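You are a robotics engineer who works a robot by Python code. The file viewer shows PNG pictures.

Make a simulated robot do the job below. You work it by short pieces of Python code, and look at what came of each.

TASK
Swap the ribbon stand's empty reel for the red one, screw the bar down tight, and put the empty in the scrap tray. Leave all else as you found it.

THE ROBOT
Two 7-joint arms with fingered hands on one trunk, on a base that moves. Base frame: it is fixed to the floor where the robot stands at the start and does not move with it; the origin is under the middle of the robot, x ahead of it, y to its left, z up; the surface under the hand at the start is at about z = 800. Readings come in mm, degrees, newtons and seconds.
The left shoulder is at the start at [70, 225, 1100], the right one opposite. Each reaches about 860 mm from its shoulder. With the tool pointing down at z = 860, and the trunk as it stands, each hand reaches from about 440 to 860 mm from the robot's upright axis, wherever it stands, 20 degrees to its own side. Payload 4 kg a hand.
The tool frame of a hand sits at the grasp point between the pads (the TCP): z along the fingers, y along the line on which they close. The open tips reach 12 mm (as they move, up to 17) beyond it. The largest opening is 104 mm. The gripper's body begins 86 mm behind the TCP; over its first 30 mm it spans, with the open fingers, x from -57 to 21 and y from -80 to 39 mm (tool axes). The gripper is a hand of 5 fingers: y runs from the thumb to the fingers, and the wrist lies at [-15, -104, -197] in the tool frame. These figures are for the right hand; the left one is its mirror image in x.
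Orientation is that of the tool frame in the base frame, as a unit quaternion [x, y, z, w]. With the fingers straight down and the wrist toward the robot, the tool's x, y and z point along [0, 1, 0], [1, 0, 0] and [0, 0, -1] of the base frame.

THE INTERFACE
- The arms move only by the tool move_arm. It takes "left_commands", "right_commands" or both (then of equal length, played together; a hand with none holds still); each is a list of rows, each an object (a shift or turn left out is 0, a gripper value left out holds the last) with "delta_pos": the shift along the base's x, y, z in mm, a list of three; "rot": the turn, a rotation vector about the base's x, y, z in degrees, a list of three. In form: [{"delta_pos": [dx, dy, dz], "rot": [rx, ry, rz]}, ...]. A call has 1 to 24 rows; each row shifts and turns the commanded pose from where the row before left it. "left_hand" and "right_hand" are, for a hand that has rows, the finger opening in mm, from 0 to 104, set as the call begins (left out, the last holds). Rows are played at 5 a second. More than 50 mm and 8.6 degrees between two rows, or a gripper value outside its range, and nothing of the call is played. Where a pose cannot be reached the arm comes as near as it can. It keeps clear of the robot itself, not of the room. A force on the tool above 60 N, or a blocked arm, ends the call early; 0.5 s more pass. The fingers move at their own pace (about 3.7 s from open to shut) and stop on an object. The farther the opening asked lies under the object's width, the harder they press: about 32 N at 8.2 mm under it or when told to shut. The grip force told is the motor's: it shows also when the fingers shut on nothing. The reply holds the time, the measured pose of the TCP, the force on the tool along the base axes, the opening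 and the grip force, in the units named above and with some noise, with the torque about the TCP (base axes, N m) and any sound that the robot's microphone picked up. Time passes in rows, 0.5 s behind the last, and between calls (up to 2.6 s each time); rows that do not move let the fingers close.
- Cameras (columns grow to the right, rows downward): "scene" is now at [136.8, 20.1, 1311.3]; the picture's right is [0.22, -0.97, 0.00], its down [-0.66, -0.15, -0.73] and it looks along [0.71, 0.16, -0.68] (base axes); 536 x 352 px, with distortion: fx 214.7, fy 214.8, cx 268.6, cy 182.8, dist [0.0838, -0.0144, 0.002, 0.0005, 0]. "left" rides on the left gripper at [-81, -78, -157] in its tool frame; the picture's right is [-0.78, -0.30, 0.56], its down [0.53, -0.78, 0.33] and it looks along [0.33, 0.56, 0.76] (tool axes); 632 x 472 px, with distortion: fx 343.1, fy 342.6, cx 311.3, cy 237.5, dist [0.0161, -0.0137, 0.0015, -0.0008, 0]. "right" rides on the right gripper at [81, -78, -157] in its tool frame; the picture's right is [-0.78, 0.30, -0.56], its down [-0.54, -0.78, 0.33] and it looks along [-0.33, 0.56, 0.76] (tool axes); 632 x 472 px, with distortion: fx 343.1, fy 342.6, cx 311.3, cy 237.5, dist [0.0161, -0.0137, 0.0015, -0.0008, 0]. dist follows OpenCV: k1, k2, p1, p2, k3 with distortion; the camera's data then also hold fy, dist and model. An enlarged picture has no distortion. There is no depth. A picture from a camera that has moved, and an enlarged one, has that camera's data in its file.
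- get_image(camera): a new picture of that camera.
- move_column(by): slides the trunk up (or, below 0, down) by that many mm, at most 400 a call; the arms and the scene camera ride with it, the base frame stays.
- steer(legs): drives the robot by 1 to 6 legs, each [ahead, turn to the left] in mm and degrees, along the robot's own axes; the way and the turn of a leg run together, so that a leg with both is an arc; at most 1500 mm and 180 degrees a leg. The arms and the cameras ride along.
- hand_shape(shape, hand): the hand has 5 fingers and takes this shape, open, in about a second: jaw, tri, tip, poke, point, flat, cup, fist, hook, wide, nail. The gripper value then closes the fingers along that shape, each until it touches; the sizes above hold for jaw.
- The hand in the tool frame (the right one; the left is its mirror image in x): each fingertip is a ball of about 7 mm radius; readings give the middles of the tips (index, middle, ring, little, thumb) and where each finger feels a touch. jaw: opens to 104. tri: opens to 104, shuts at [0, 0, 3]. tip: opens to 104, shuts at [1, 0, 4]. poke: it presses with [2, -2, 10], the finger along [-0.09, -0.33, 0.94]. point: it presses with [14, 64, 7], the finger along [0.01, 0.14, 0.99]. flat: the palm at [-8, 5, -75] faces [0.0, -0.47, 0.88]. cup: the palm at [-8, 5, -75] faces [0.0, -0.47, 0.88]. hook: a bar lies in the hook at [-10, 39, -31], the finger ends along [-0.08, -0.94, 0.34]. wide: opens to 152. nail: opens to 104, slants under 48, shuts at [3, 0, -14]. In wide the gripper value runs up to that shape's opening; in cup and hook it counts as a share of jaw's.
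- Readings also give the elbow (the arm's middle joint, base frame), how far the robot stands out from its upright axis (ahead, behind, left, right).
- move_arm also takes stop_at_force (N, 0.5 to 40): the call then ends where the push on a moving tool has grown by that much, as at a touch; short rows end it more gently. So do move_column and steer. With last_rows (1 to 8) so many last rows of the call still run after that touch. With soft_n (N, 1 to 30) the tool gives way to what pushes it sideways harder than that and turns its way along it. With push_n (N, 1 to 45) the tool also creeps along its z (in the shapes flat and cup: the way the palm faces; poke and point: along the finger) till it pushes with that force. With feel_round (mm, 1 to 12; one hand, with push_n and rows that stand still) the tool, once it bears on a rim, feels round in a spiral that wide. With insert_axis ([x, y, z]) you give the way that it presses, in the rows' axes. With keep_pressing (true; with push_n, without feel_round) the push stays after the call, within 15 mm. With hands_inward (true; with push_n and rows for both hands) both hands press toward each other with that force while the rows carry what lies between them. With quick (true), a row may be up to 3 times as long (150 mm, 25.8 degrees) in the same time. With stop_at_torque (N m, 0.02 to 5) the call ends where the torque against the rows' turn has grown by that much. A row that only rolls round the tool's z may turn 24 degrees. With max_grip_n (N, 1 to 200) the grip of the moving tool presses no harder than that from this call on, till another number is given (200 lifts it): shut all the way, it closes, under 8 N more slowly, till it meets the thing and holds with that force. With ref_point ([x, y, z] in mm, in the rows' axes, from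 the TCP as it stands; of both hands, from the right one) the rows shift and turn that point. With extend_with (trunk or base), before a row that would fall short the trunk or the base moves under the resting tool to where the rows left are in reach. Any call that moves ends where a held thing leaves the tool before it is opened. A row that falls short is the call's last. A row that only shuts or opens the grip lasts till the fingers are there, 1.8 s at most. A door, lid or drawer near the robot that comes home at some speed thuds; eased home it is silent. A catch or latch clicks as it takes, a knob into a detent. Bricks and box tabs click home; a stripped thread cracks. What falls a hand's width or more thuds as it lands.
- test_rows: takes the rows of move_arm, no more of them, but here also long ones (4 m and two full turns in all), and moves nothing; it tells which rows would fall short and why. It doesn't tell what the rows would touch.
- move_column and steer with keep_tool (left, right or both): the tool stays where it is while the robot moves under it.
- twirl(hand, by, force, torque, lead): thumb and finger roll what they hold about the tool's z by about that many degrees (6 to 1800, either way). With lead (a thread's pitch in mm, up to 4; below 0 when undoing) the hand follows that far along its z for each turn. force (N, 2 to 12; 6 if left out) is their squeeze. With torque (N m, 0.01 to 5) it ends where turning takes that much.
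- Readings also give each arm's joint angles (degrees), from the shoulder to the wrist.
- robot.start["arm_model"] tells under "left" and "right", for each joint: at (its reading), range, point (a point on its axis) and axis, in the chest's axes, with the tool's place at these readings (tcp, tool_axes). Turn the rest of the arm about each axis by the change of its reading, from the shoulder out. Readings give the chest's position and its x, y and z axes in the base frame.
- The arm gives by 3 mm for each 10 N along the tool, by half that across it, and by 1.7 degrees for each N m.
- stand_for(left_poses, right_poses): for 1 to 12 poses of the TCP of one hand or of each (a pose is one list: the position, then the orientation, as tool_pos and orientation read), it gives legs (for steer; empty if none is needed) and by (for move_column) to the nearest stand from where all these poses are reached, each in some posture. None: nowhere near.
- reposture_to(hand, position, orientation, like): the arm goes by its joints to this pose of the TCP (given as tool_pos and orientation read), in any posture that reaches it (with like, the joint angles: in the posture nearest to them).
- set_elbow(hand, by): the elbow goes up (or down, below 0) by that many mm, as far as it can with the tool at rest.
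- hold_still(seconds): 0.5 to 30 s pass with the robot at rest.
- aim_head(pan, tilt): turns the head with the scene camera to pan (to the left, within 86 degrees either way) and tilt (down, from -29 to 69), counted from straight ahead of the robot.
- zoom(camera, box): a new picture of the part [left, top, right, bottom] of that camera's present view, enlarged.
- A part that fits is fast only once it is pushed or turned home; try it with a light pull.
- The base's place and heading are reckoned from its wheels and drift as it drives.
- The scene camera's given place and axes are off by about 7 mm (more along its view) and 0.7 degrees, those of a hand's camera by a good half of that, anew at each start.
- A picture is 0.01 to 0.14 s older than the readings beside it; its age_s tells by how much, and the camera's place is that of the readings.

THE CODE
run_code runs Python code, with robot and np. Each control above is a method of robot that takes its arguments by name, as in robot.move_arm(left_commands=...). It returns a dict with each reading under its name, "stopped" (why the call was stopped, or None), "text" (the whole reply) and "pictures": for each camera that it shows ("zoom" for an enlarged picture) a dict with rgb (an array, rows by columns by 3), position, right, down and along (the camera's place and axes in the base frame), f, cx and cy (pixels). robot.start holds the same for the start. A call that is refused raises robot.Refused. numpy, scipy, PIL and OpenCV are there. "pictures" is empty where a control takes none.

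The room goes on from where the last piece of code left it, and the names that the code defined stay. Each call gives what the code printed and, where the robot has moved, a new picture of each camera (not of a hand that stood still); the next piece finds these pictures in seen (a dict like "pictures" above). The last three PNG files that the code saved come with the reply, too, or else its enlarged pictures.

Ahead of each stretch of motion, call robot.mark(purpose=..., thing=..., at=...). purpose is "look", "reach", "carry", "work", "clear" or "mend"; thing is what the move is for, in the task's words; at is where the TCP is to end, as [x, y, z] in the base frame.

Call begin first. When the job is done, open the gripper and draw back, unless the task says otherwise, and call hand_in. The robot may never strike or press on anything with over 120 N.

Request:
begin()

```text
The code runs in /workdir/runs/start0.
clock: 0.0
left_tool_pos: [411.8, 382.7, 1018.8]
left_orientation: [0.707, 0.707, 0.0, 0.001]
left_ft_force: [-0.4, 0.4, 0.2]
left_moment: [0.02, 0.03, -0.04]
left_gripper_width: 103.5
left_gripper_force: 0.0
left_shape: jaw
left_fingertips: [[-6.7, 58.1, 2.7], [10.8, 59.1, 3.6], [27.4, 59.9, -0.4], [42.2, 57.3, -19.3], [-0.3, -58.7, 2.5]]
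left_joint angles: [5.3, 79.3, 26.7, 128.3, 79.5, -91.4, 32.9]
left_elbow: [92.9, 550.1, 1047.9]
right_tool_pos: [560.8, 45.4, 1085.6]
right_orientation: [0.707, 0.707, 0.0, 0.0]
right_ft_force: [0.7, 0.1, -0.4]
right_moment: [0.0, 0.0, -0.01]
right_gripper_width: 104.0
right_gripper_force: 0.0
right_shape: jaw
right_fingertips: [[5.7, 57.4, 2.9], [-9.6, 58.8, 5.0], [-28.1, 59.6, 0.2], [-42.9, 57.1, -18.8], [0.3, -58.6, 2.3]]
right_joint angles: [108.8, 9.8, -81.5, 85.3, -108.3, 93.5, -106.5]
right_elbow: [379.3, -265.2, 1207.6]
trunk travel left (down, up): [-595.0, 345.0]
robot x, y, heading: [0.0, 2.3, -0.2]
stands out: [637.0, 270.0, 624.0, 326.0]
chest position: [-0.2, 0.9, 1100.1]
chest axes: [[1.0, 0.0, -0.0002], [0.0, 1.0, -0.0002], [0.0002, 0.0002, 1.0]]
head pan, tilt: [13.0, 42.9]
at 0 s; pictures: scene, right, left
```

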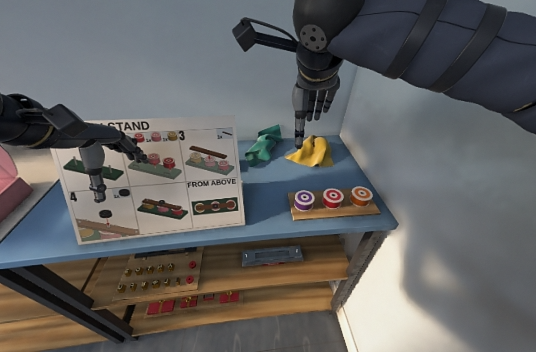

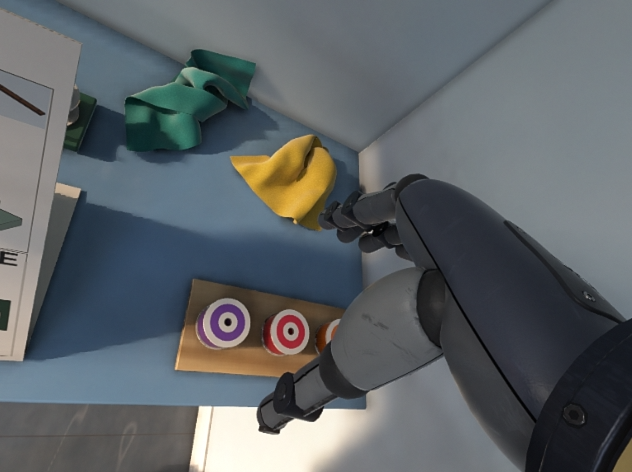

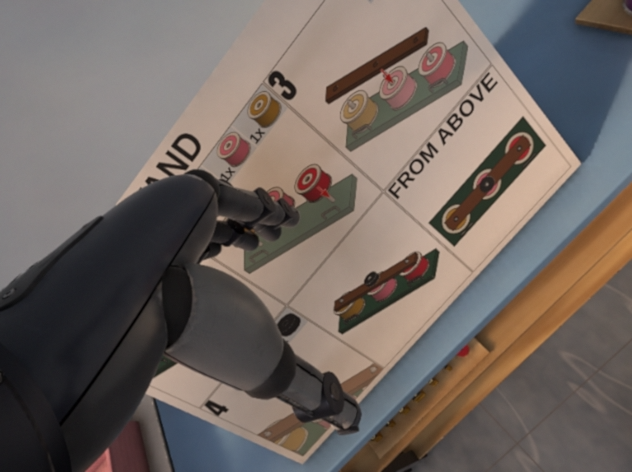

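```python
print(robot.start.keys())
print(robot.start['arm_model'])
r=robot.zoom(camera='scene',box=[30,100,270,260])
r=robot.zoom(camera='scene',box=[230,100,410,240])
r=robot.zoom(camera='right',box=[0,40,200,200])
```

```text
dict_keys(['stopped', 'text', 'clock', 'left_tool_pos', 'left_orientation', 'left_ft_force', 'left_moment', 'left_gripper_width', 'left_gripper_force', 'left_shape', 'left_fingertips', 'left_joint angles', 'left_elbow', 'right_tool_pos', 'right_orientation', 'right_ft_force', 'right_moment', 'right_gripper_width', 'right_gripper_force', 'right_shape', 'right_fingertips', 'right_joint angles', 'right_elbow', 'trunk travel left (down, up)', 'robot x, y, heading', 'stands out', 'chest position', 'chest axes', 'head pan, tilt', 'pictures', 'arm_model'])
{'left': {'at': [5.27, 79.29, 26.72, 128.28, 79.49, -91.38, 32.91], 'range': [[-66.0, 170.0], [-23.0, 147.0], [-147.0, 147.0], [2.0, 144.0], [-164.0, 164.0], [-115.0, 115.0], [-172.0, 172.0]], 'point': [[69.8, 154.8, 0.1], [69.8, 224.8, 0.1], [71.5, 322.1, -18.2], [92.4, 550.7, -50.4], [168.3, 513.3, 5.2], [306.5, 398.8, 115.7], [339.6, 398.8, 71.8]], 'axis': [[0.0, -1.0, -0.0002], [0.9958, 0.0, 0.092], [-0.0171, -0.9826, 0.1848], [0.5284, -0.1658, -0.8326], [-0.6557, 0.5433, -0.5243], [-0.4338, -0.8394, -0.3273], [-0.602, -0.0003, 0.7985]], 'slides': [False, False, False, False, False, False, False], 'tcp': [411.0, 383.8, -81.5], 'tool_axes': [[0.0, 1.0, 0.0003], [1.0, 0.0, 0.0002], [0.0002, 0.0003, -1.0]]}, 'right': {'at': [108.83, 9.83, -81.51, 85.3, -108.27, 93.53, -106.46], 'range': [[-66.0, 170.0], [-23.0, 147.0], [-147.0, 147.0], [2.0, 144.0], [-164.0, 164.0], [-115.0, 115.0], [-172.0, 172.0]], 'point': [[69.8, -155.2, 0.0], [69.8, -225.2, 0.0], [162.1, -242.1, 31.5], [379.8, -262.1, 108.9], [416.9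, -172.1, 136.7], [456.6, 29.6, 183.1], [489.7, 29.7, 139.1]], 'axis': [[0.0, -1.0, -0.0002], [0.3228, 0.0002, -0.9465], [0.9326, -0.1708, 0.3181], [-0.3432, -0.1457, 0.9279], [0.1883, 0.9572, 0.2199], [-0.7662, 0.2832, -0.5768], [0.6016, 0.0008, -0.7988]], 'slides': [False, False, False, False, False, False, False], 'tcp': [561.0, 44.8, -14.2], 'tool_axes': [[-0.0007, 1.0, 0.0005], [1.0, 0.0007, -0.0002], [-0.0002, 0.0005, -1.0]]}}
at 0 s; pictures: 002_zoom.png, 003_zoom.png, 004_zoom.png
```

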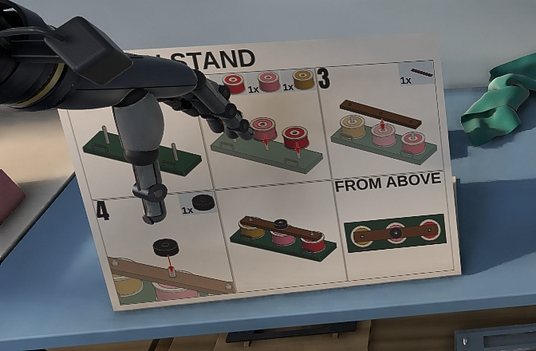

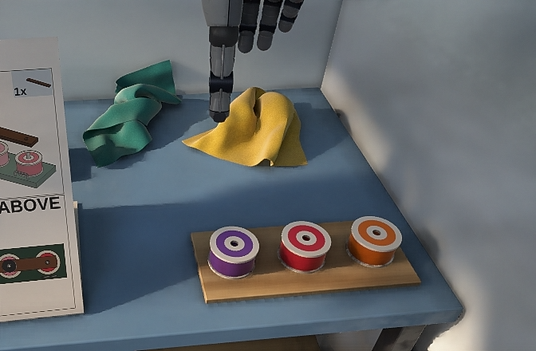

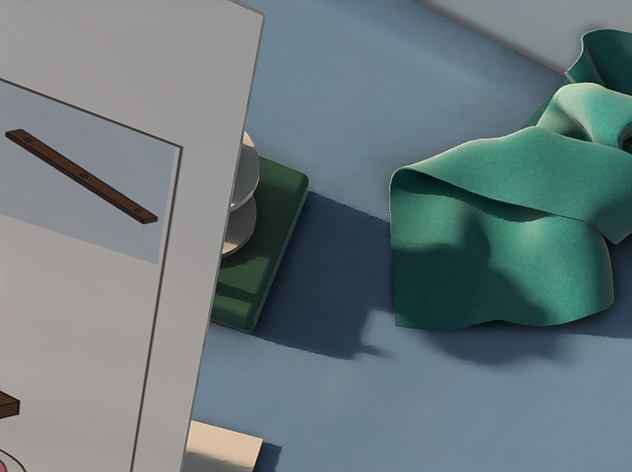

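```python
import cv2, json
from PIL import Image
from scipy.spatial.transform import Rotation as Rot
P0=robot.start['pictures']
for k,v in P0.items():
    print(k,{a:(b if a!='rgb' else b.shape) for a,b in v.items()})
def ray(p,u,v):
    f=p['f']; fy=p.get('fy',f)
    K=np.array([[f,0,p['cx']],[0,fy,p['cy']],[0,0,1.]])
    d=p.get('dist',None)
    if d is not None:
        x,y=cv2.undistortPoints(np.array([[[u,v]]],float),K,np.array(d,float))[0,0]
    else:
        x,y=(u-p['cx'])/f,(v-p['cy'])/fy
    r=np.array(p['right'])*x+np.array(p['down'])*y+np.array(p['along'])
    return np.array(p['position'],float),r/np.linalg.norm(r)
def onz(p,u,v,z):
    o,r=ray(p,u,v); return o+r*(z-o[2])/r[2]
def proj(p,X):
    X=np.atleast_2d(np.array(X,float))-np.array(p['position'])
    c=np.stack([X@np.array(p['right']),X@np.array(p['down']),X@np.array(p['along'])],1)
    f=p['f']; fy=p.get('fy',f)
    K=np.array([[f,0,p['cx']],[0,fy,p['cy']],[0,0,1.]])
    d=np.array(p.get('dist',None) if p.get('dist',None) is not None else [0]*5,float)
    return cv2.projectPoints(c,np.zeros(3),np.zeros(3),K,d)[0][:,0]
def tri(*obs):
    A=np.zeros((3,3));b=np.zeros(3);R=[]
    for p,u,v in obs:
        o,r=ray(p,u,v);M=np.eye(3)-np.outer(r,r);A+=M;b+=M@o;R.append((o,M))
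    X=np.linalg.solve(A,b)
    return X.round(1),[round(float(np.linalg.norm(M@(X-o))),1) for o,M in R]
S,Rr,L=P0['scene'],P0['right'],P0['left']
print('red',tri((S,333,194.5),(Rr,290,331)))
print('purple',tri((S,304.5,196.5),(Rr,228,322)))
print('card TR',tri((S,233,115),(Rr,81,42)))
print('card BR',tri((S,245,224),(Rr,23,360),(L,580,165)))
print('card BL',tri((S,78,244),(L,303,463)))
print('table corner',tri((S,339,135),(Rr,359,152)))
print('table corner',tri((S,398,227),(Rr,366,399)))
print('stand',onz(Rr,97,98,810),onz(Rr,78,152,800))
for uv in [(0,262),(60,180),(0,240),(245,238)]: print(uv,onz(S,*uv,800))
```

```text
scene {'position': array([ 136.8,   20.1, 1311.3]), 'right': array([ 2.241e-01, -9.746e-01,  2.000e-04]), 'down': array([-0.6639, -0.1528, -0.732 ]), 'along': array([ 0.7134,  0.1639, -0.6813]), 'f': 214.7, 'cx': 268.6, 'cy': 182.8, 'fy': 214.8, 'dist': array([ 0.0838, -0.0144,  0.002 ,  0.0005,  0.    ]), 'model': 'radial', 'age_s': 0.039, 'rgb': (352, 536, 3)}
right {'position': array([ 483. ,  125.9, 1242.7]), 'right': array([ 0.2973, -0.7753,  0.5572]), 'down': array([-0.7767, -0.5359, -0.3313]), 'along': array([ 0.5554, -0.3342, -0.7615]), 'f': 343.1, 'cx': 311.3, 'cy': 237.5, 'fy': 342.6, 'dist': array([ 0.0161, -0.0137,  0.0015, -0.0008,  0.    ]), 'model': 'radial', 'age_s': 0.024, 'rgb': (472, 632, 3)}
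left {'position': array([ 333.6,  303. , 1175.4]), 'right': array([-0.2961, -0.7761, -0.5567]), 'down': array([-0.7766,  0.5349, -0.3327]), 'along': array([ 0.5559,  0.3339, -0.7612]), 'f': 343.1, 'cx': 311.3, 'cy': 237.5, 'fy': 342.6, 'dist': array([ 0.0161, -0.0137,  0.0015, -0.0008,  0.    ]), 'model': 'radial', 'age_s': 0.034, 'rgb': (472, 632, 3)}
red (array([631.9, -70.9, 834. ]), [2.4, 2.4])
purple (array([604.2,  12.2, 833.3]), [2.9, 2.9])
card TR (array([ 645.1,  229.6, 1050.9]), [4.1, 4.1])
card BR (array([495.5, 170.7, 792. ]), [3.5, 4.0, 4.5])
card BL (array([355.5, 606.5, 761.9]), [3.0, 3.0])
table corner (array([1064.6,  -99.3,  796.9]), [3.4, 3.4])
table corner (array([ 617.4, -277.1,  761.5]), [7.2, 7.2])
stand [788.08608186 288.29049004 810.        ] [712.72522847 261.56554209 800.        ]
(0, 262) [265.55676726 699.16265712 800.        ]
(60, 180) [530.57419116 827.62626567 800.        ]
(0, 240) [312.32144057 763.12765938 800.        ]
(245, 238) [442.9201373  156.37328826 800.        ]
at 0 s; pictures: none, as the robot has not moved
```

```python
r=robot.zoom(camera='scene',box=[0,120,150,260])
r=robot.zoom(camera='scene',box=[90,225,330,345])
r=robot.zoom(camera='left',box=[200,10,600,360])
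```

```text
at 0 s; pictures: 005_zoom.png, 006_zoom.png, 007_zoom.png
```

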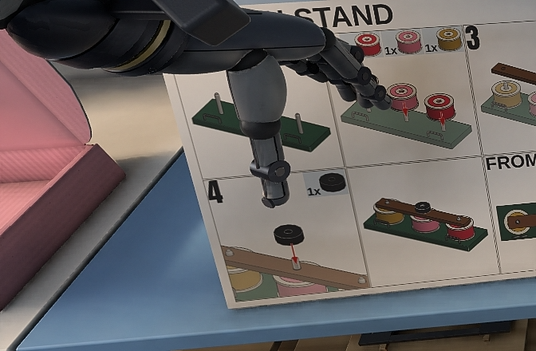

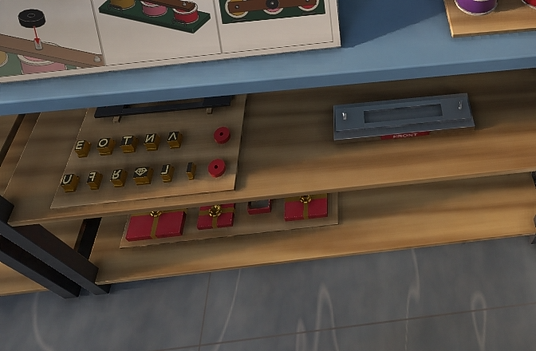

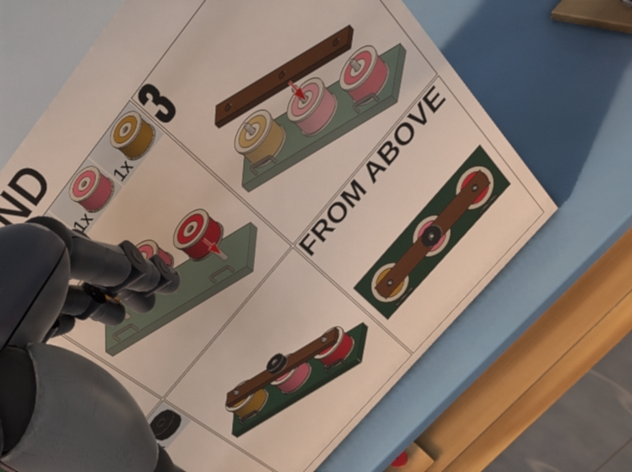

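```python
robot.mark(purpose="look",thing="ribbon stand behind the card",at=[561,45,1425])
r=robot.move_column(by=340)
r=robot.aim_head(pan=28,tilt=48)
print(r['text'])
```

```text
clock: 5.8
left_tool_pos: [411.6, 384.6, 1356.7]
left_orientation: [0.707, 0.707, 0.0, 0.001]
left_ft_force: [-0.1, -0.5, 0.0]
left_moment: [0.0, 0.02, 0.0]
left_gripper_width: 103.5
left_gripper_force: 0.2
left_shape: jaw
left_fingertips: [[-6.7, 58.1, 2.7], [10.8, 59.1, 3.6], [27.4, 59.9, -0.4], [42.2, 57.3, -19.3], [-0.3, -58.7, 2.5]]
left_joint angles: [5.2, 79.3, 26.7, 128.3, 79.5, -91.3, 33.0]
left_elbow: [91.0, 553.1, 1386.5]
right_tool_pos: [561.8, 46.1, 1425.3]
right_orientation: [0.707, 0.707, 0.0, 0.0]
right_ft_force: [0.2, -0.4, 0.4]
right_moment: [-0.02, -0.01, -0.01]
right_gripper_width: 104.0
right_gripper_force: 0.0
right_shape: jaw
right_fingertips: [[5.7, 57.4, 2.9], [-9.6, 58.8, 5.0], [-28.1, 59.6, 0.2], [-42.9, 57.1, -18.8], [0.3, -58.6, 2.3]]
right_joint angles: [108.8, 9.7, -81.5, 85.1, -108.3, 93.5, -106.5]
right_elbow: [381.7, -263.3, 1548.3]
trunk travel left (down, up): [-935.0, 5.0]
robot x, y, heading: [0.0, 2.3, -0.2]
stands out: [638.0, 270.0, 624.0, 326.0]
chest position: [-0.0, 0.1, 1438.3]
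chest axes: [[1.0, 0.0, -0.0001], [0.0, 1.0, -0.0001], [0.0001, 0.0001, 1.0]]
head pan, tilt: [27.9, 48.0]
at 6 s; pictures: scene, right, left
```

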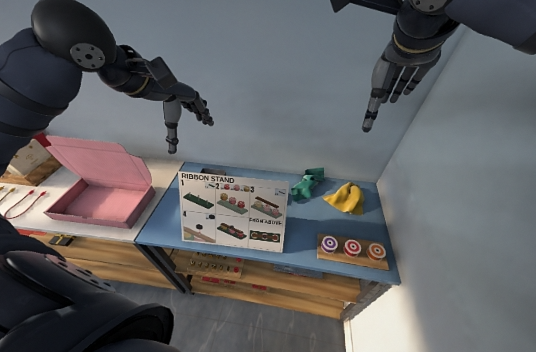

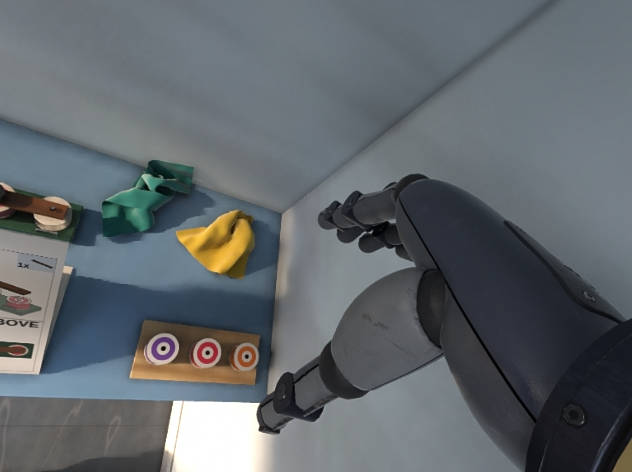

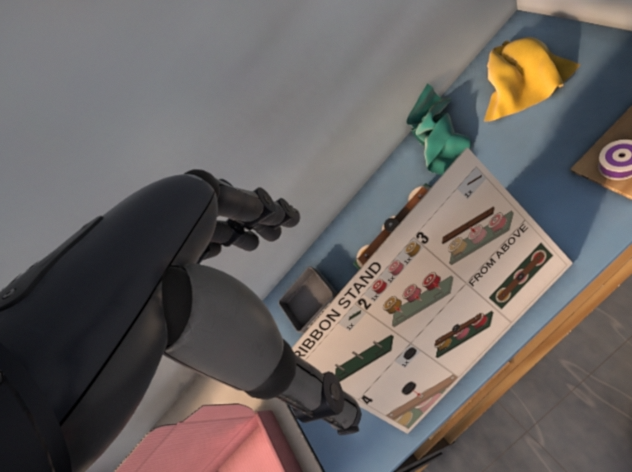

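```python
P1=dict(seen)
Z1=robot.zoom(camera='left',box=[260,160,480,340])['pictures']['zoom']
Z2=robot.zoom(camera='right',box=[0,160,140,290])['pictures']['zoom']
Z3=robot.zoom(camera='scene',box=[160,150,320,260])['pictures']['zoom']
```

```text
at 6 s; pictures: 011_zoom.png, 012_zoom.png, 013_zoom.png
```

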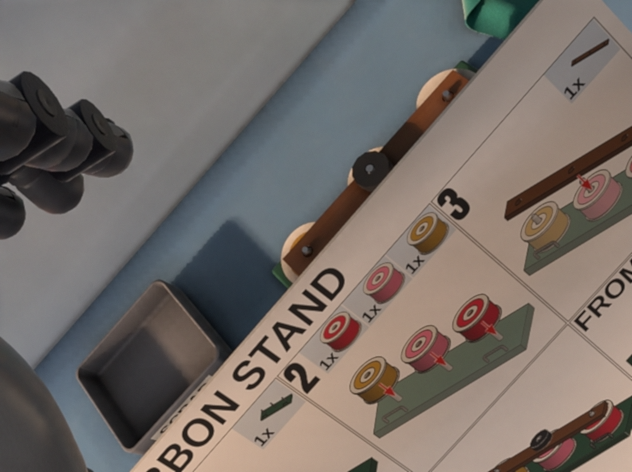

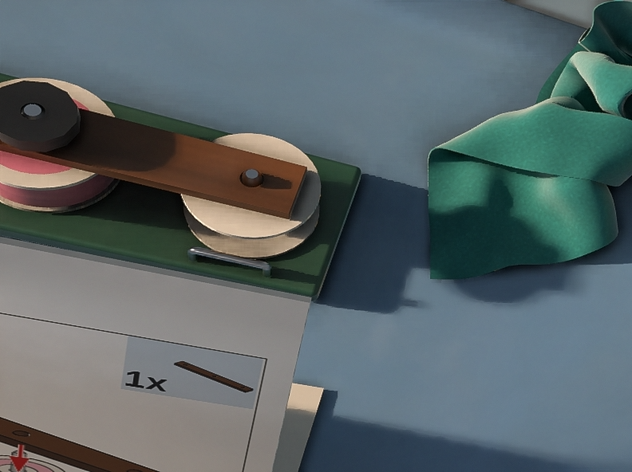

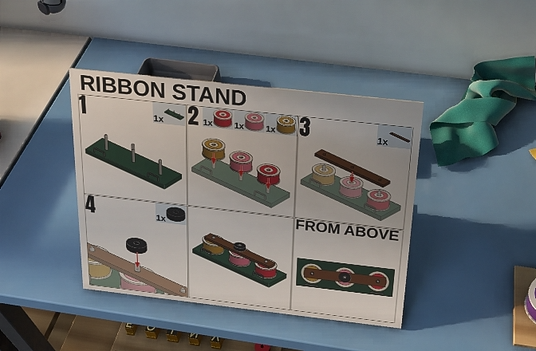

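```python
S1,R1,L1=P1['scene'],P1['right'],P1['left']
print('pinR',tri((Z1,447,96),(Z2,252,176)))
print('pinM',tri((Z1,369,168),(Z2,31,110)))
print('pinL',onz(Z1,306,250,855))
print('card TR',tri((S,233,115),(Rr,81,42),(Z2,311,297),(L1,469,149),(Z3,424,102)))
print('card BR',tri((S,245,224),(Rr,23,360),(L,580,165),(R1,39,374),(L1,572,264),(Z3,401,328)))
print('card BL',tri((S,78,244),(L,303,463),(L1,407,433),(Z3,84,309)))
print('card TL',onz(Z3,69,69,1050))
print('card foot rear R',tri((Rr,81,189),(R1,74,268)))
print('red',tri((Rr,290,331),(R1,207,352.5),(S,333,194.5)))
print('purple',tri((Rr,228,322),(R1,163.5,348.5),(L1,622,159)))
print('table corner',tri((S,339,135),(Rr,359,152),(R1,282,213),(L1,517,9)))
for uv in [(160,281),(76,374),(130,452),(226,356)]: print('tray',onz(Z1,*uv,840))
for uv in [(137,240),(400,283),(183,162),(376,182)]: print('table',onz(S1,*uv,800))
for uv in [(360,167),(316,296)]: print('base',onz(Z2,*uv,812))
print(tri((Rr,97.5,97),(Z2,360,167)))
```

```text
pinR (array([742.6, 317.6, 844.1]), [4.9, 4.9])
pinM (array([713. , 398.6, 863.3]), [5.5, 5.5])
pinL [688.22380777 483.53399646 855.        ]
card TR (array([ 636.3,  223.1, 1056.7]), [6.5, 3.6, 4.4, 1.5, 2.8])
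card BR (array([494.2, 170.2, 790.1]), [3.1, 2.9, 6.5, 5.9, 4.5, 3.6])
card BL (array([345.4, 581.9, 775.1]), [9.3, 14.6, 8.7, 29.4])
card TL [ 486.66714827  626.181093   1050.        ]
card foot rear R (array([666.4, 226.3, 817.3]), [1.2, 1.2])
red (array([631.1, -71.8, 834.8]), [1.9, 2.3, 3.3])
purple (array([611.6,   3.8, 802.2]), [4.3, 3.7, 3.9])
table corner (array([1072.6, -102.1,  792.1]), [4.5, 2.8, 3.2, 1.9])
tray [750.77600158 629.66543374 840.        ]
tray [714.19334072 748.90626694 840.        ]
tray [616.7793157  715.42142162 840.        ]
tray [649.29727164 593.78307388 840.        ]
table [258.68761583 729.53710012 800.        ]
table [ 589.11125221 -251.82630535  800.        ]
table [709.48404509 902.9594033  800.        ]
table [1063.82172302  -95.70941008  800.        ]
base [784.48138465 286.49811856 812.        ]
base [709.6160776  260.26406559 812.        ]
(array([780. , 283.8, 823.7]), [0.2, 0.2])
at 6 s; pictures: none, as the robot has not moved
```

```python
robot.mark(purpose="look",thing="floor in front of the table",at=[561,45,1425])
r=robot.aim_head(pan=0,tilt=69)
S2=robot.get_image(camera='scene')['pictures']['scene']
def save(p,name,scale=2,pts=None,segs=None,gamma=1.0):
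    im=p['rgb'].copy()
    if gamma!=1: im=(255*(im/255.)**gamma).astype(np.uint8)
    im=cv2.resize(im,None,fx=scale,fy=scale,interpolation=cv2.INTER_CUBIC)
    if pts is not None:
        for q in proj(p,pts):
            if np.all(np.abs(q)<5000): cv2.circle(im,tuple(int(round(x)) for x in (q+0.5)*scale-0.5),1,(0,255,0),-1)
    Image.fromarray(im).save(name)
save(S2,'a.png',gamma=0.7)
```

```text
at 7 s; pictures: scene, a.png
```

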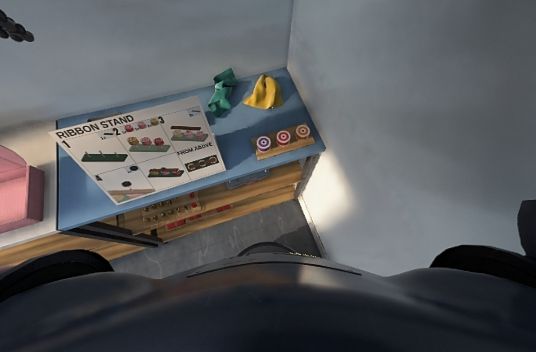

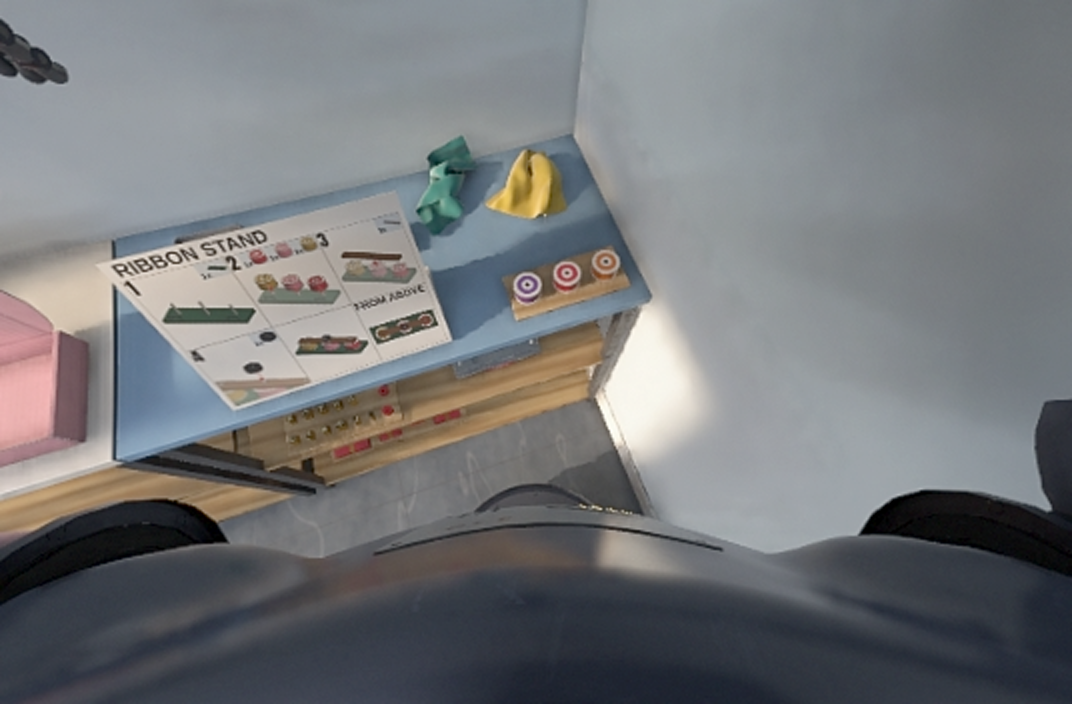

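```python
from scipy.optimize import least_squares
for z in (100,200,300): print('base front',onz(S2,267,242,z).round())
print('floor wall',onz(S2,298,200,0).round(),onz(S2,322,257,0).round())
for uv in [(57,120),(287,67),(326,148),(58,230)]: print('table',onz(S2,*uv,797).round())
AM=robot.start['arm_model']
def fk(side,q):
    m=AM[side]; R=np.eye(3); t=np.zeros(3); pts=[];axs=[]
    for i in range(7):
        p=np.array(m['point'][i]);a=np.array(m['axis'][i]);a=a/np.linalg.norm(a)
        pts.append(R@p+t);axs.append(R@a)
        th=np.radians(q[i]-m['at'][i]);K=np.array([[0,-a[2],a[1]],[a[2],0,-a[0]],[-a[1],a[0],0]])
        Ri=np.eye(3)+np.sin(th)*K+(1-np.cos(th))*K@K
        t=t+R@(p-Ri@p);R=R@Ri
    return R@np.array(m['tcp'])+t, R@np.array(m['tool_axes']).T, np.array(pts), np.array(axs)
def chest(r): return np.array(r['chest position']),np.array(r['chest axes']).T
st=robot.start
def circ(p,C,rad):
    d=C-p['position'];d/=np.linalg.norm(d);a=np.cross(d,[0,0,1.]);a/=np.linalg.norm(a);b=np.cross(d,a)
    t=np.linspace(0,2*np.pi,40)
    return C+rad*(np.outer(np.cos(t),a)+np.outer(np.sin(t),b))
for nm,p,cz in (('a.png',S,1100),('b.png',S1,1439)):
    pts=[]
    for side in ('left','right'):
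        t,R,P,A=fk(side,st[side+'_joint angles']);c=np.array([0,0,cz])
        pts+=[circ(p,P[5]+c,40),circ(p,(P[5]*.7+P[3]*.3)+c,40),circ(p,(P[5]*.45+P[3]*.55)+c,40),circ(p,P[6]+c,30)]
        cam=t+R@np.array([81 if side=='right' else -81,-78,-157])+c
        pts+=[circ(p,cam,25),circ(p,t+c,3)]
    save(p,nm,pts=np.vstack(pts),gamma=0.6)
```

```text
base front [269.  11. 100.]
base front [258.  10. 200.]
base front [248.   9. 300.]
floor wall [ 595. -231.    0.] [ 181. -375.    0.]
table [723. 914. 797.]
table [1058.  -94.  797.]
table [ 591. -250.  797.]
table [250. 752. 797.]
at 7 s; pictures: a.png, b.png
```

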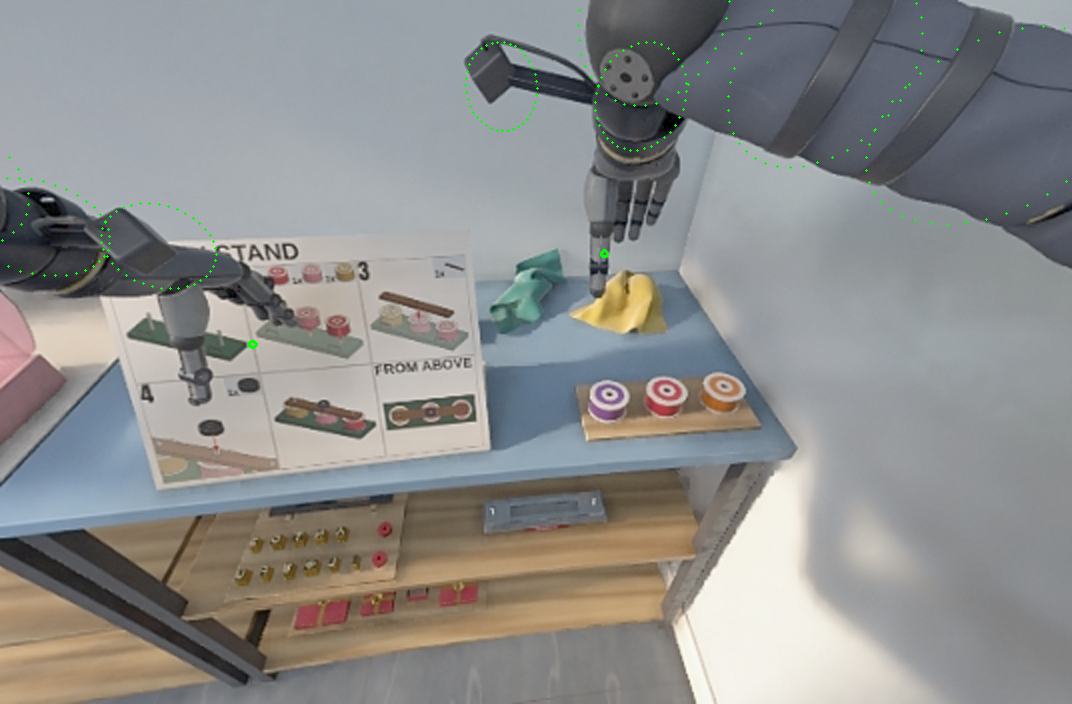

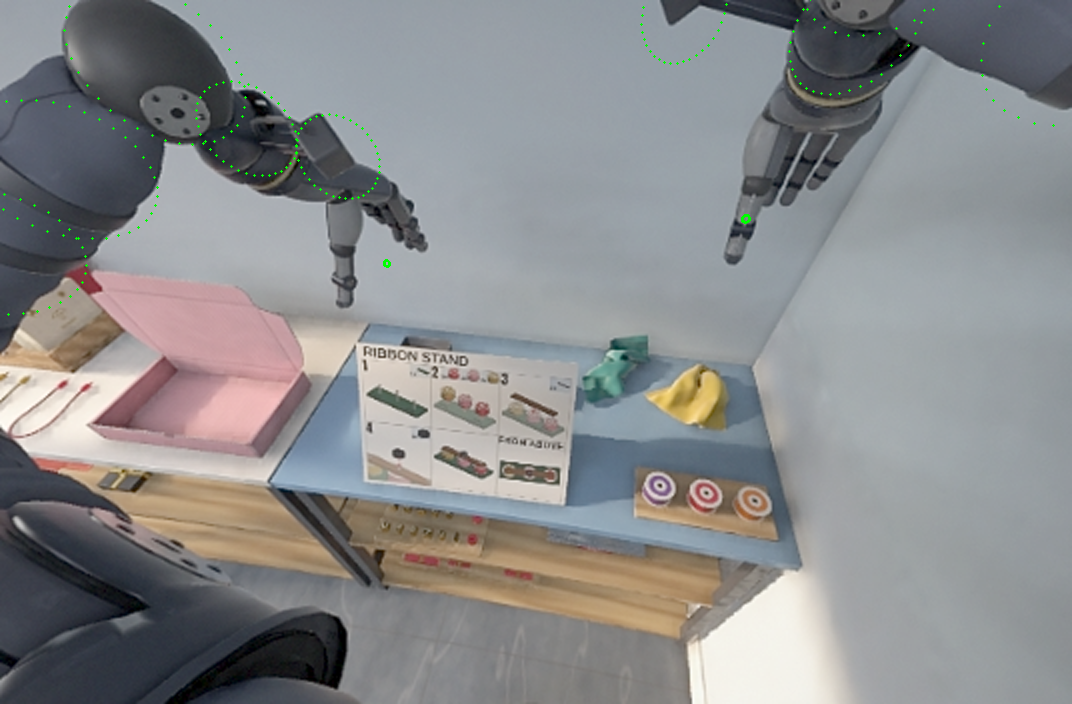

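```python
Z4=robot.zoom(camera='scene',box=[40,55,240,215])['pictures']['zoom']
Z5=robot.zoom(camera='left',box=[250,280,450,450])['pictures']['zoom']
Z6=robot.zoom(camera='right',box=[110,290,290,425])['pictures']['zoom']
print({a:(b if a!='rgb' else b.shape) for a,b in Z6.items()})
```

```text
{'position': array([ 482.4,  126.2, 1583.5]), 'right': array([ 0.297 , -0.7757,  0.5569]), 'down': array([-0.777 , -0.5354, -0.3312]), 'along': array([ 0.5551, -0.3342, -0.7617]), 'f': 1204.6, 'cx': 704.2, 'cy': -183.1, 'age_s': 0.052, 'rgb': (472, 632, 3)}
at 7 s; pictures: 017_zoom.png, 018_zoom.png, 019_zoom.png
```

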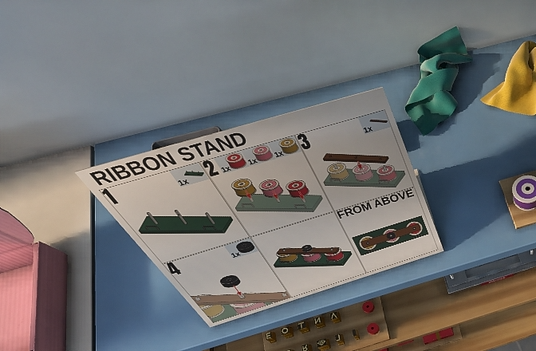

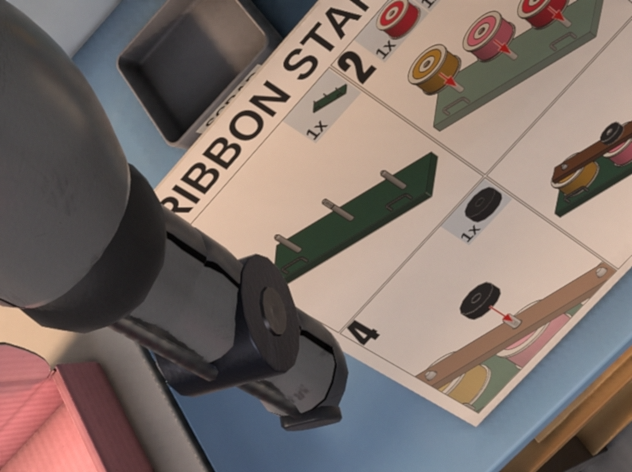

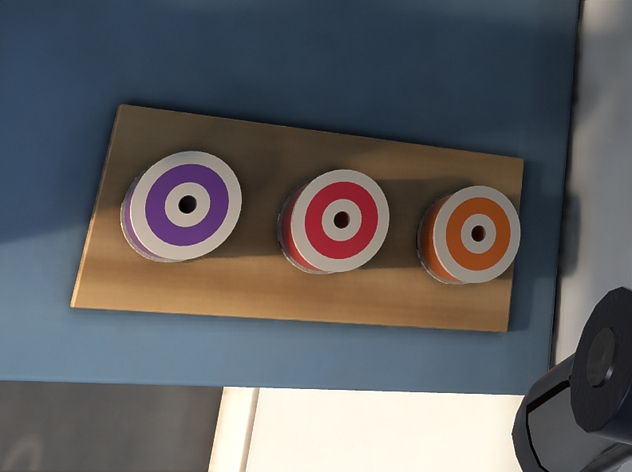

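```python
def corr(p,c):
    B=np.array([p['right'],p['down'],p['along']]).T
    B2=B@Rot.from_rotvec(np.radians(c[3:6])).as_matrix()
    q=dict(p);q['position']=np.array(p['position'])+B@c[:3];q['right'],q['down'],q['along']=B2.T
    return q
OBS={
'TR':[('s',S,233,115),('r',Rr,81,42),('r',Z2,311,297),('l',L1,469,149),('s',Z3,424,102),('s',Z4,380,84)],
'BR':[('s',S,245,224),('r',Rr,23,360),('l',L,580,165),('r',R1,39,374),('l',L1,572,264),('s',Z3,401,328),('s',Z4,441,250)],
'BL':[('s',S,78,244),('l',L,303,463),('l',Z5,476,426),('s',Z3,84,309),('s',Z4,211,327)],
'TL':[('s',Z3,69,69),('s',Z4,75,170)],
'red':[('r',Rr,290,331),('r',Z6,341,219),('s',S,333,194.5),('s',S1,352,245.5),('s',S2,283,135.5)],
'purple':[('r',Rr,228,322),('r',Z6,187,204),('l',L1,622,159),('s',S,304.5,196.5),('s',Z4,528,187)],
'corner':[('s',S,339,135),('r',Rr,359,152),('r',R1,282,213),('l',L1,517,9),('s',S2,287,67)],
'pinR':[('l',Z1,447,96),('r',Z2,252,176)],
'pinM':[('l',Z1,369,168),('r',Z2,31,110)],
'baseBR':[('r',Rr,97.5,97),('r',Z2,360,167)],
}
names=list(OBS)
X0=np.array([tri(*[o[1:] for o in OBS[n]])[0] if n!='TL' else [487,626,1050] for n in names])
def res(x):
    C={'s':x[:6],'r':x[6:12],'l':x[12:18]};X=dict(zip(names,x[18:].reshape(-1,3)));out=[]
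    for n in names:
        for c,p,u,v in OBS[n]:
            e=(proj(corr(p,C[c]),X[n])[0]-[u,v])/p['f']*(215 if c=='s' else 343)/0.8
            out+=list(e)
    out+=list(x[:3]/5)+list(x[3:6]/.5)+list(x[6:9]/2.5)+list(x[9:12]/.3)+list(x[12:15]/2.5)+list(x[15:18]/.3)
    out+=list((X['TL']-X['TR']-X['BL']+X['BR'])/1.)+[(X['BL'][2]-X['BR'][2])/1.]
    return np.array(out)
sol=least_squares(res,np.r_[np.zeros(18),X0.ravel()],loss='soft_l1')
print(sol.x[:18].reshape(3,6).round(2)); print(np.abs(sol.fun).max(),np.sqrt(np.mean(sol.fun**2)))
X=dict(zip(names,sol.x[18:].reshape(-1,3)))
CC={'s':sol.x[:6],'r':sol.x[6:12],'l':sol.x[12:18]}
d=X['BL']-X['BR'];print('card angle',np.degrees(np.arctan2(-d[0],d[1])))
PSI=18.8
def Rz(a): return Rot.from_euler('z',a,degrees=True).as_matrix()
TB=Rz(PSI)
def toT(P): return np.array(P)@TB
def toB(P): return np.array(P,float)@TB.T
for n in names: print(n,X[n].round(),toT(X[n]).round())
zt=X['corner'][2]
for uv in [(57,120),(287,67),(326,148),(58,230)]: print('table',toT(onz(corr(S2,CC['s']),*uv,zt)).round())
for uv in [(0,380),(520,394),(580,0),(553,360)]: print('table',toT(onz(corr(Z6,CC['r']),*uv,zt)).round())
for uv in [(160,281),(76,374),(130,452),(226,356)]: print('tray',toT(onz(corr(Z1,CC['l']),*uv,zt+40)).round())
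print('pinL',toT(onz(corr(Z1,CC['l']),306,250,X['pinR'][2])).round())
for uv in [(127,100),(128,150),(197,145),(255,62),(192,52),(230,157),(318,230),(335,170),(81,189)]: print('cloth',toT(onz(corr(Rr,CC['r']),*uv,zt+5)).round())
print('floor wall',toT(onz(corr(S2,CC['s']),298,200,0)).round(),toT(onz(corr(S2,CC['s']),322,257,0)).round())
```

```text
[[-0.12 -2.    8.46  0.47  0.35  0.49]
 [-1.25 -1.22 -0.99  0.27  0.04  0.44]
 [ 4.16 -0.85 -0.46  0.11 -0.05 -0.62]]
7.646832739337676 0.9944750053076794
card angle 19.95324998826239
TR [ 638.  222. 1063.] [ 676.    5. 1063.]
BR [497. 171. 804.] [525.   1. 804.]
BL [354. 565. 804.] [517. 420. 804.]
TL [ 495.  616. 1063.] [ 667.  424. 1063.]
red [634. -68. 839.] [ 578. -268.  839.]
purple [607.  14. 837.] [ 579. -182.  837.]
corner [1080. -104.  794.] [ 989. -446.  794.]
pinR [741. 316. 858.] [803.  60. 858.]
pinM [713. 396. 874.] [802. 145. 874.]
baseBR [789. 290. 819.] [840.  20. 819.]
table [994. 616. 794.]
table [ 982. -446.  794.]
table [ 486. -437.  794.]
table [494. 618. 794.]
table [ 488. -115.  794.]
table [ 486. -417.  794.]
table [ 754. -441.  794.]
table [ 506. -440.  794.]
tray [916. 351. 834.]
tray [918. 476. 834.]
tray [815. 475. 834.]
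tray [808. 349. 834.]
pinL [805. 230. 858.]
cloth [871. -10. 799.]
cloth [792. -29. 799.]
cloth [ 842. -113.  799.]
cloth [1077. -185.  799.]
cloth [1021.  -75.  799.]
cloth [ 843. -165.  799.]
cloth [ 764. -338.  799.]
cloth [ 908. -376.  799.]
cloth [718.   5. 799.]
floor wall [ 501. -423.    0.] [  62. -422.    0.]
at 7 s; pictures: none, as the robot has not moved
```

```python
def swivel(P):
    s,e,w=P[1],P[3],P[5];n=(w-s)/np.linalg.norm(w-s)
    up=np.array([0,0,1.])-n*n[2];up/=np.linalg.norm(up);rt=np.cross(n,up)
    d=e-s;return np.degrees(np.arctan2(d@rt,d@up))   # 0: elbow up, +90: elbow to the right
def ik(side,p,R,q0,sw=None,it=40,lim=True):
    q=np.array(q0,float);rg=np.array(AM[side]['range'])
    for _ in range(it):
        t,Rt,P,A=fk(side,q)
        e=np.r_[p-t,200*cv2.Rodrigues(R@Rt.T)[0].ravel()]
        J=np.vstack([np.cross(A,t-P).T,200*A.T])
        if sw is not None:
            s,el,w=P[1],P[3],P[5];n=(w-s)/np.linalg.norm(w-s);d=el-s;d-=n*(d@n);rr=np.linalg.norm(d);tg=np.cross(n,d)/rr
            js=np.zeros(7)
            js[:3]=(np.cross(A[:3],el-P[:3])@tg-np.cross(A[:3],w-P[:3])@tg*((el-s)@n)/np.linalg.norm(w-s))/rr
            e=np.r_[e,100*np.radians((sw-swivel(P)+180)%360-180)];J=np.vstack([J,100*js])
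        if np.abs(e).max()<0.2: break
        dq=np.degrees(J.T@np.linalg.solve(J@J.T+25*np.eye(len(e)),e))
        m=np.abs(dq).max()
        q=q+dq*min(1,25/m)
        if lim: q=np.clip(q,rg[:,0],rg[:,1])
    return q,np.abs(e[:6]).max()
def toolR(th,tilt=0,roll=0):
    # table frame; th: wrist direction from 'toward robot' to the right
    R0=np.array([[0,1,0],[1,0,0],[0,0,-1.]])
    return Rz(th)@Rot.from_euler('y',tilt,degrees=True).as_matrix()@Rot.from_euler('x',roll,degrees=True).as_matrix()@R0
CARD=dict(o=np.array([525,1,804.]),a=np.array([-8,419,0.]),b=np.array([151,4,259.]))
def dcard(X):
    d=X-CARD['o'];a,b=CARD['a'],CARD['b']
    s=np.clip(d@a/(a@a),0,1);t=np.clip(d@b/(b@b),0,1)
    return np.linalg.norm(d-np.outer(s,a)-np.outer(t,b),axis=1)
def spheres(side,q,cp,cR):
    t,R,P,A=fk(side,q);m=1 if side=='right' else -1;o=[]
    for f in np.linspace(0,1,6): o.append((P[1]*(1-f)+P[3]*f,60,'upper'))
    for f in np.linspace(0,1,11)[1:-1]: o.append((P[3]*(1-f)+P[5]*f,52-8*f,'fore'))
    o.append((P[5],50,'wrist'));o.append((P[6],33,'wrist2'))
    for c,rd,n in (((87*m,-86,-168),22,'cam'),((45*m,-90,-170),18,'cam'),((-15*m,-45,-118),35,'palm'),((-17*m,-5,-85),42,'palm'),((0,-50,-60),18,'thumb'),((0,-50,0),10,'thumb'),((-15*m,35,-30),35,'fing')):
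        o.append((t+R@np.array(c),rd,n))
    return np.array([x[0] for x in o])@cR.T+cp,np.array([x[1] for x in o]),[x[2] for x in o]
def clear(side,q,cp,cR):
    C,rd,nm=spheres(side,q,cp,cR)
    D=np.stack([dcard(C)-rd,985-C[:,0]-rd,C[:,1]+435-rd])
    i,j=np.unravel_index(D.argmin(),D.shape)
    return round(D[i,j]),nm[j]+'-'+['card','back','rwall'][i]
def margin(side,q):
    rg=np.array(AM[side]['range']);return np.minimum(q-rg[:,0],rg[:,1]-q).min()
def solve(side,base,pT,RT,sw,q0):
    cp=np.array([base[0],base[1],base[3]],float);cR=Rz(base[2])
    q,e=ik(side,cR.T@(np.array(pT,float)-cp),cR.T@RT,q0,sw,it=60)
    return q,e,clear(side,q,cp,cR)
qr0=np.array(st['right_joint angles']);ql0=np.array(st['left_joint angles'])
print(swivel(fk('right',qr0)[2]),swivel(fk('left',ql0)[2]))
for a in (2,10,20,40,85): 
    q=qr0.copy();q[3]=a;P=fk('right',q)[2];print(a,np.linalg.norm(P[5]-P[1]))
poses={'nut90':((803,145,868),toolR(90)),'nut130':((803,145,868),toolR(130)),'bar180':((803,102,850),toolR(180)),'bar0':((803,102,850),toolR(0,5,25)),
'empty':((803,60,835),toolR(90)),'tray':((864,400,835),toolR(70)),'red90':((578,-268,828),toolR(90)),'red180':((578,-268,828),toolR(160)),'red30':((578,-268,828),toolR(30))}
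for base in [(190,100,50,1300),(190,50,70,1330),(190,100,70,1330),(190,50,90,1330)]:
    print(base)
    for n,(p,R) in poses.items():
        for sw in (45,90):
            q,e,c=solve('right',base,p,R,sw,[60,60,-30,50,0,-50,0])
            print('  ',n,sw,q.round(),round(e),c)
```

```text
86.16200824473442 -116.51219291980158
2 640.6181140129032
10 641.0743821600959
20 637.2581224734448
40 615.156515477659
85 499.1140508651139
(190, 100, 50, 1300)
   nut90 45 [-66. 106.  20.  93. 164. -16. -99.] 35 (36, 'cam-card')
   nut90 90 [-10.  69. -11.  92.  97. -42. -51.] 0 (27, 'cam-card')
   nut130 45 [ -66.  111.   42.   76.  159.  -49. -117.] 37 (16, 'wrist-back')
   nut130 90 [ 22.  67. -40.  75. 113. -68. -95.] 0 (53, 'wrist-back')
   bar180 45 [ -66.  118.   41.   69.  141.  -72. -148.] 126 (-1, 'wrist-back')
   bar180 90 [  39.   60.  -57.   61.  102.  -95. -137.] 0 (28, 'wrist-back')
   bar0 45 [-53.  96.  -4. 110. -10. -33. 162.] 85 (-5, 'wrist-card')
   bar0 90 [-38.  59.   7. 108.  22. -38.  92.] 0 (-6, 'fore-card')
   empty 45 [ -66.   49.   48.  118.  136.  -27. -114.] 318 (37, 'palm-card')
   empty 90 [-29.  63.   9.  87. 103. -47. -69.] 0 (50, 'cam-card')
   tray 45 [  81.   35. -136.   55.  148.  -10.  -36.] 0 (60, 'fing-back')
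   tray 90 [ 57.  41. -80.  55.  83. -30. -10.] 0 (42, 'fore-card')
   red90 45 [ -66.   35.   49.   96.  158.  -59. -140.] 276 (63, 'fing-card')
   red90 90 [ -64.   19.   58.   83.  102.  -80. -116.] 0 (13, 'wrist-rwall')
   red180 45 [ -66.   42.   63.  103.  122.  -75. -167.] 285 (38, 'fing-card')
   red180 90 [ -61.   31.   49.   88.   78. -101. -158.] 0 (34, 'cam-rwall')
   red30 45 [-66.  21.  43. 111.  16.  31.  50.] 289 (88, 'palm-card')
   red30 90 [-65.   0.  60.  99.  96. -47. -69.] 0 (52, 'wrist-rwall')
(190, 50, 70, 1330)
   nut90 45 [ -66.   51.   73.  116.  164.  -19. -111.] 391 (110, 'fing-back')
   nut90 90 [-48.  53.  29.  92.  96. -42. -56.] 0 (27, 'cam-card')
   nut130 45 [ -66.   84.   51.   86.  155.  -41. -120.] 133 (40, 'wrist-back')
   nut130 90 [-33.  62.  17.  76. 110. -67. -98.] 0 (53, 'wrist-back')
   bar180 45 [  49.   80. -102.   64.  138.  -71. -151.] 0 (28, 'wrist-back')
   bar180 90 [ -11.   64.   -4.   64.   98.  -92. -139.] 0 (28, 'wrist-back')
   bar0 45 [-66.  63.  67. 124. -24. -33. 172.] 398 (46, 'fing-back')
   bar0 90 [-55.  37.  29. 106.  20. -33.  88.] 0 (-9, 'fore-card')
   empty 45 [ -66.   49.   56.  106.  164.  -25. -123.] 297 (62, 'cam-card')
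   empty 90 [-51.  44.  35.  85. 103. -47. -75.] 0 (50, 'cam-card')
   tray 45 [  73.   57. -128.   60.  144.   -5.  -35.] 0 (60, 'fing-back')
   tray 90 [ 32.  58. -53.  60.  77. -27.  -6.] 0 (57, 'fore-card')
   red90 45 [ -66.   22.   33.   90.  161.  -55. -145.] 307 (34, 'palm-card')
   red90 90 [ -62.    1.   68.   73.  101.  -82. -125.] 0 (13, 'wrist-rwall')
   red180 45 [ -66.   31.   46.  100.  127.  -69. -170.] 352 (-1, 'palm-card')
   red180 90 [ -62.   12.   59.   80.   74. -100. -166.] 0 (34, 'cam-rwall')
   red30 45 [ -66.    8.   20.  108.  164.  -20. -172.] 317 (-37, 'palm-card')
   red30 90 [-61. -17.  71.  89. 101. -50. -80.] 0 (52, 'wrist-rwall')
(190, 100, 70, 1330)
   nut90 45 [ -66.   51.   63.  109.  164.  -25. -114.] 305 (94, 'fing-back')
   nut90 90 [-54.  48.  36.  91. 100. -46. -65.] 0 (27, 'cam-card')
   nut130 45 [ -66.   50.   76.  100.  155.  -61. -129.] 394 (76, 'wrist-back')
   nut130 90 [ -41.   58.   27.   77.  109.  -71. -103.] 0 (53, 'wrist-back')
   bar180 45 [  13.   84.  -65.   66.  135.  -72. -154.] 0 (27, 'wrist-back')
   bar180 90 [ -24.   62.   10.   66.   95.  -94. -143.] 0 (28, 'wrist-back')
   bar0 45 [-66.  47.  46. 121. -45. -27. 172.] 283 (53, 'wrist-card')
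   bar0 90 [-58.  30.  35. 104.  31. -29.  70.] 0 (-14, 'fore-card')
   empty 45 [ -66.   52.   54.  100.  164.  -29. -124.] 254 (70, 'cam-card')
   empty 90 [-54.  40.  41.  82. 106. -52. -83.] 0 (50, 'cam-card')
   tray 45 [  72.   65. -127.   68.  148.   -2.  -44.] 0 (60, 'fing-back')
   tray 90 [ 17.  62. -39.  68.  74. -27.  -7.] 0 (56, 'fore-card')
   red90 45 [ -66.   21.   32.   70.  153.  -64. -146.] 216 (74, 'fing-card')
   red90 90 [ -62.    7.   70.   59.  102.  -87. -133.] 0 (13, 'wrist-rwall')
   red180 45 [ -66.   34.   39.   87.  124.  -71. -172.] 325 (28, 'palm-card')
   red180 90 [ -62.   14.   62.   69.   72. -100. -172.] 9 (36, 'cam-rwall')
   red30 45 [ -66.    5.   25.   96.  164.  -26. -169.] 287 (-4, 'palm-card')
   red30 90 [-62. -12.  73.  77. 108. -54. -87.] 0 (52, 'wrist-rwall')
(190, 50, 90, 1330)
   nut90 45 [ -66.   39.   55.  108.  164.  -17. -128.] 227 (17, 'cam-card')
   nut90 90 [-63.  29.  53.  88. 103. -49. -71.] 0 (27, 'cam-card')
   nut130 45 [ -66.   52.   55.   84.  161.  -59. -130.] 216 (53, 'wrist-back')
   nut130 90 [ -58.   41.   50.   73.  110.  -74. -107.] 0 (53, 'fore-card')
   bar180 45 [ -66.   69.   23.   64.  136.  -73. -158.] 82 (27, 'wrist-back')
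   bar180 90 [ -50.   48.   42.   63.   94.  -96. -148.] 0 (28, 'wrist-back')
   bar0 45 [-66.  34.  42. 121. -46. -30. 172.] 257 (1, 'wrist-card')
   bar0 90 [-63.  11.  50. 101.  43. -27.  57.] 0 (-17, 'fore-card')
   empty 45 [ -66.   39.   44.  101.  164.  -19. -148.] 274 (30, 'cam-card')
   empty 90 [-61.  23.  56.  77. 108. -56. -89.] 0 (50, 'cam-card')
   tray 45 [ -5.  83. -48.  69. 164.  -4. -70.] 19 (61, 'fing-back')
   tray 90 [-28.  59.  12.  69.  78. -27. -14.] 0 (49, 'fore-card')
   red90 45 [ -66.    3.   36.   54.  148.  -72. -148.] 152 (74, 'fing-card')
   red90 90 [ -62.   -5.   80.   46.  103.  -90. -140.] 0 (13, 'wrist-rwall')
   red180 45 [ -66.   15.   32.   74.  119.  -74. -172.] 251 (-13, 'fing-card')
   red180 90 [ -62.    0.   73.   60.   71. -100. -172.] 27 (40, 'cam-rwall')
   red30 45 [ -66.  -16.   34.   85.  164.  -34. -120.] 267 (14, 'palm-card')
   red30 90 [-60. -23.  83.  69. 112. -56. -92.] 16 (54, 'wrist-rwall')
at 7 s; pictures: none, as the robot has not moved
```

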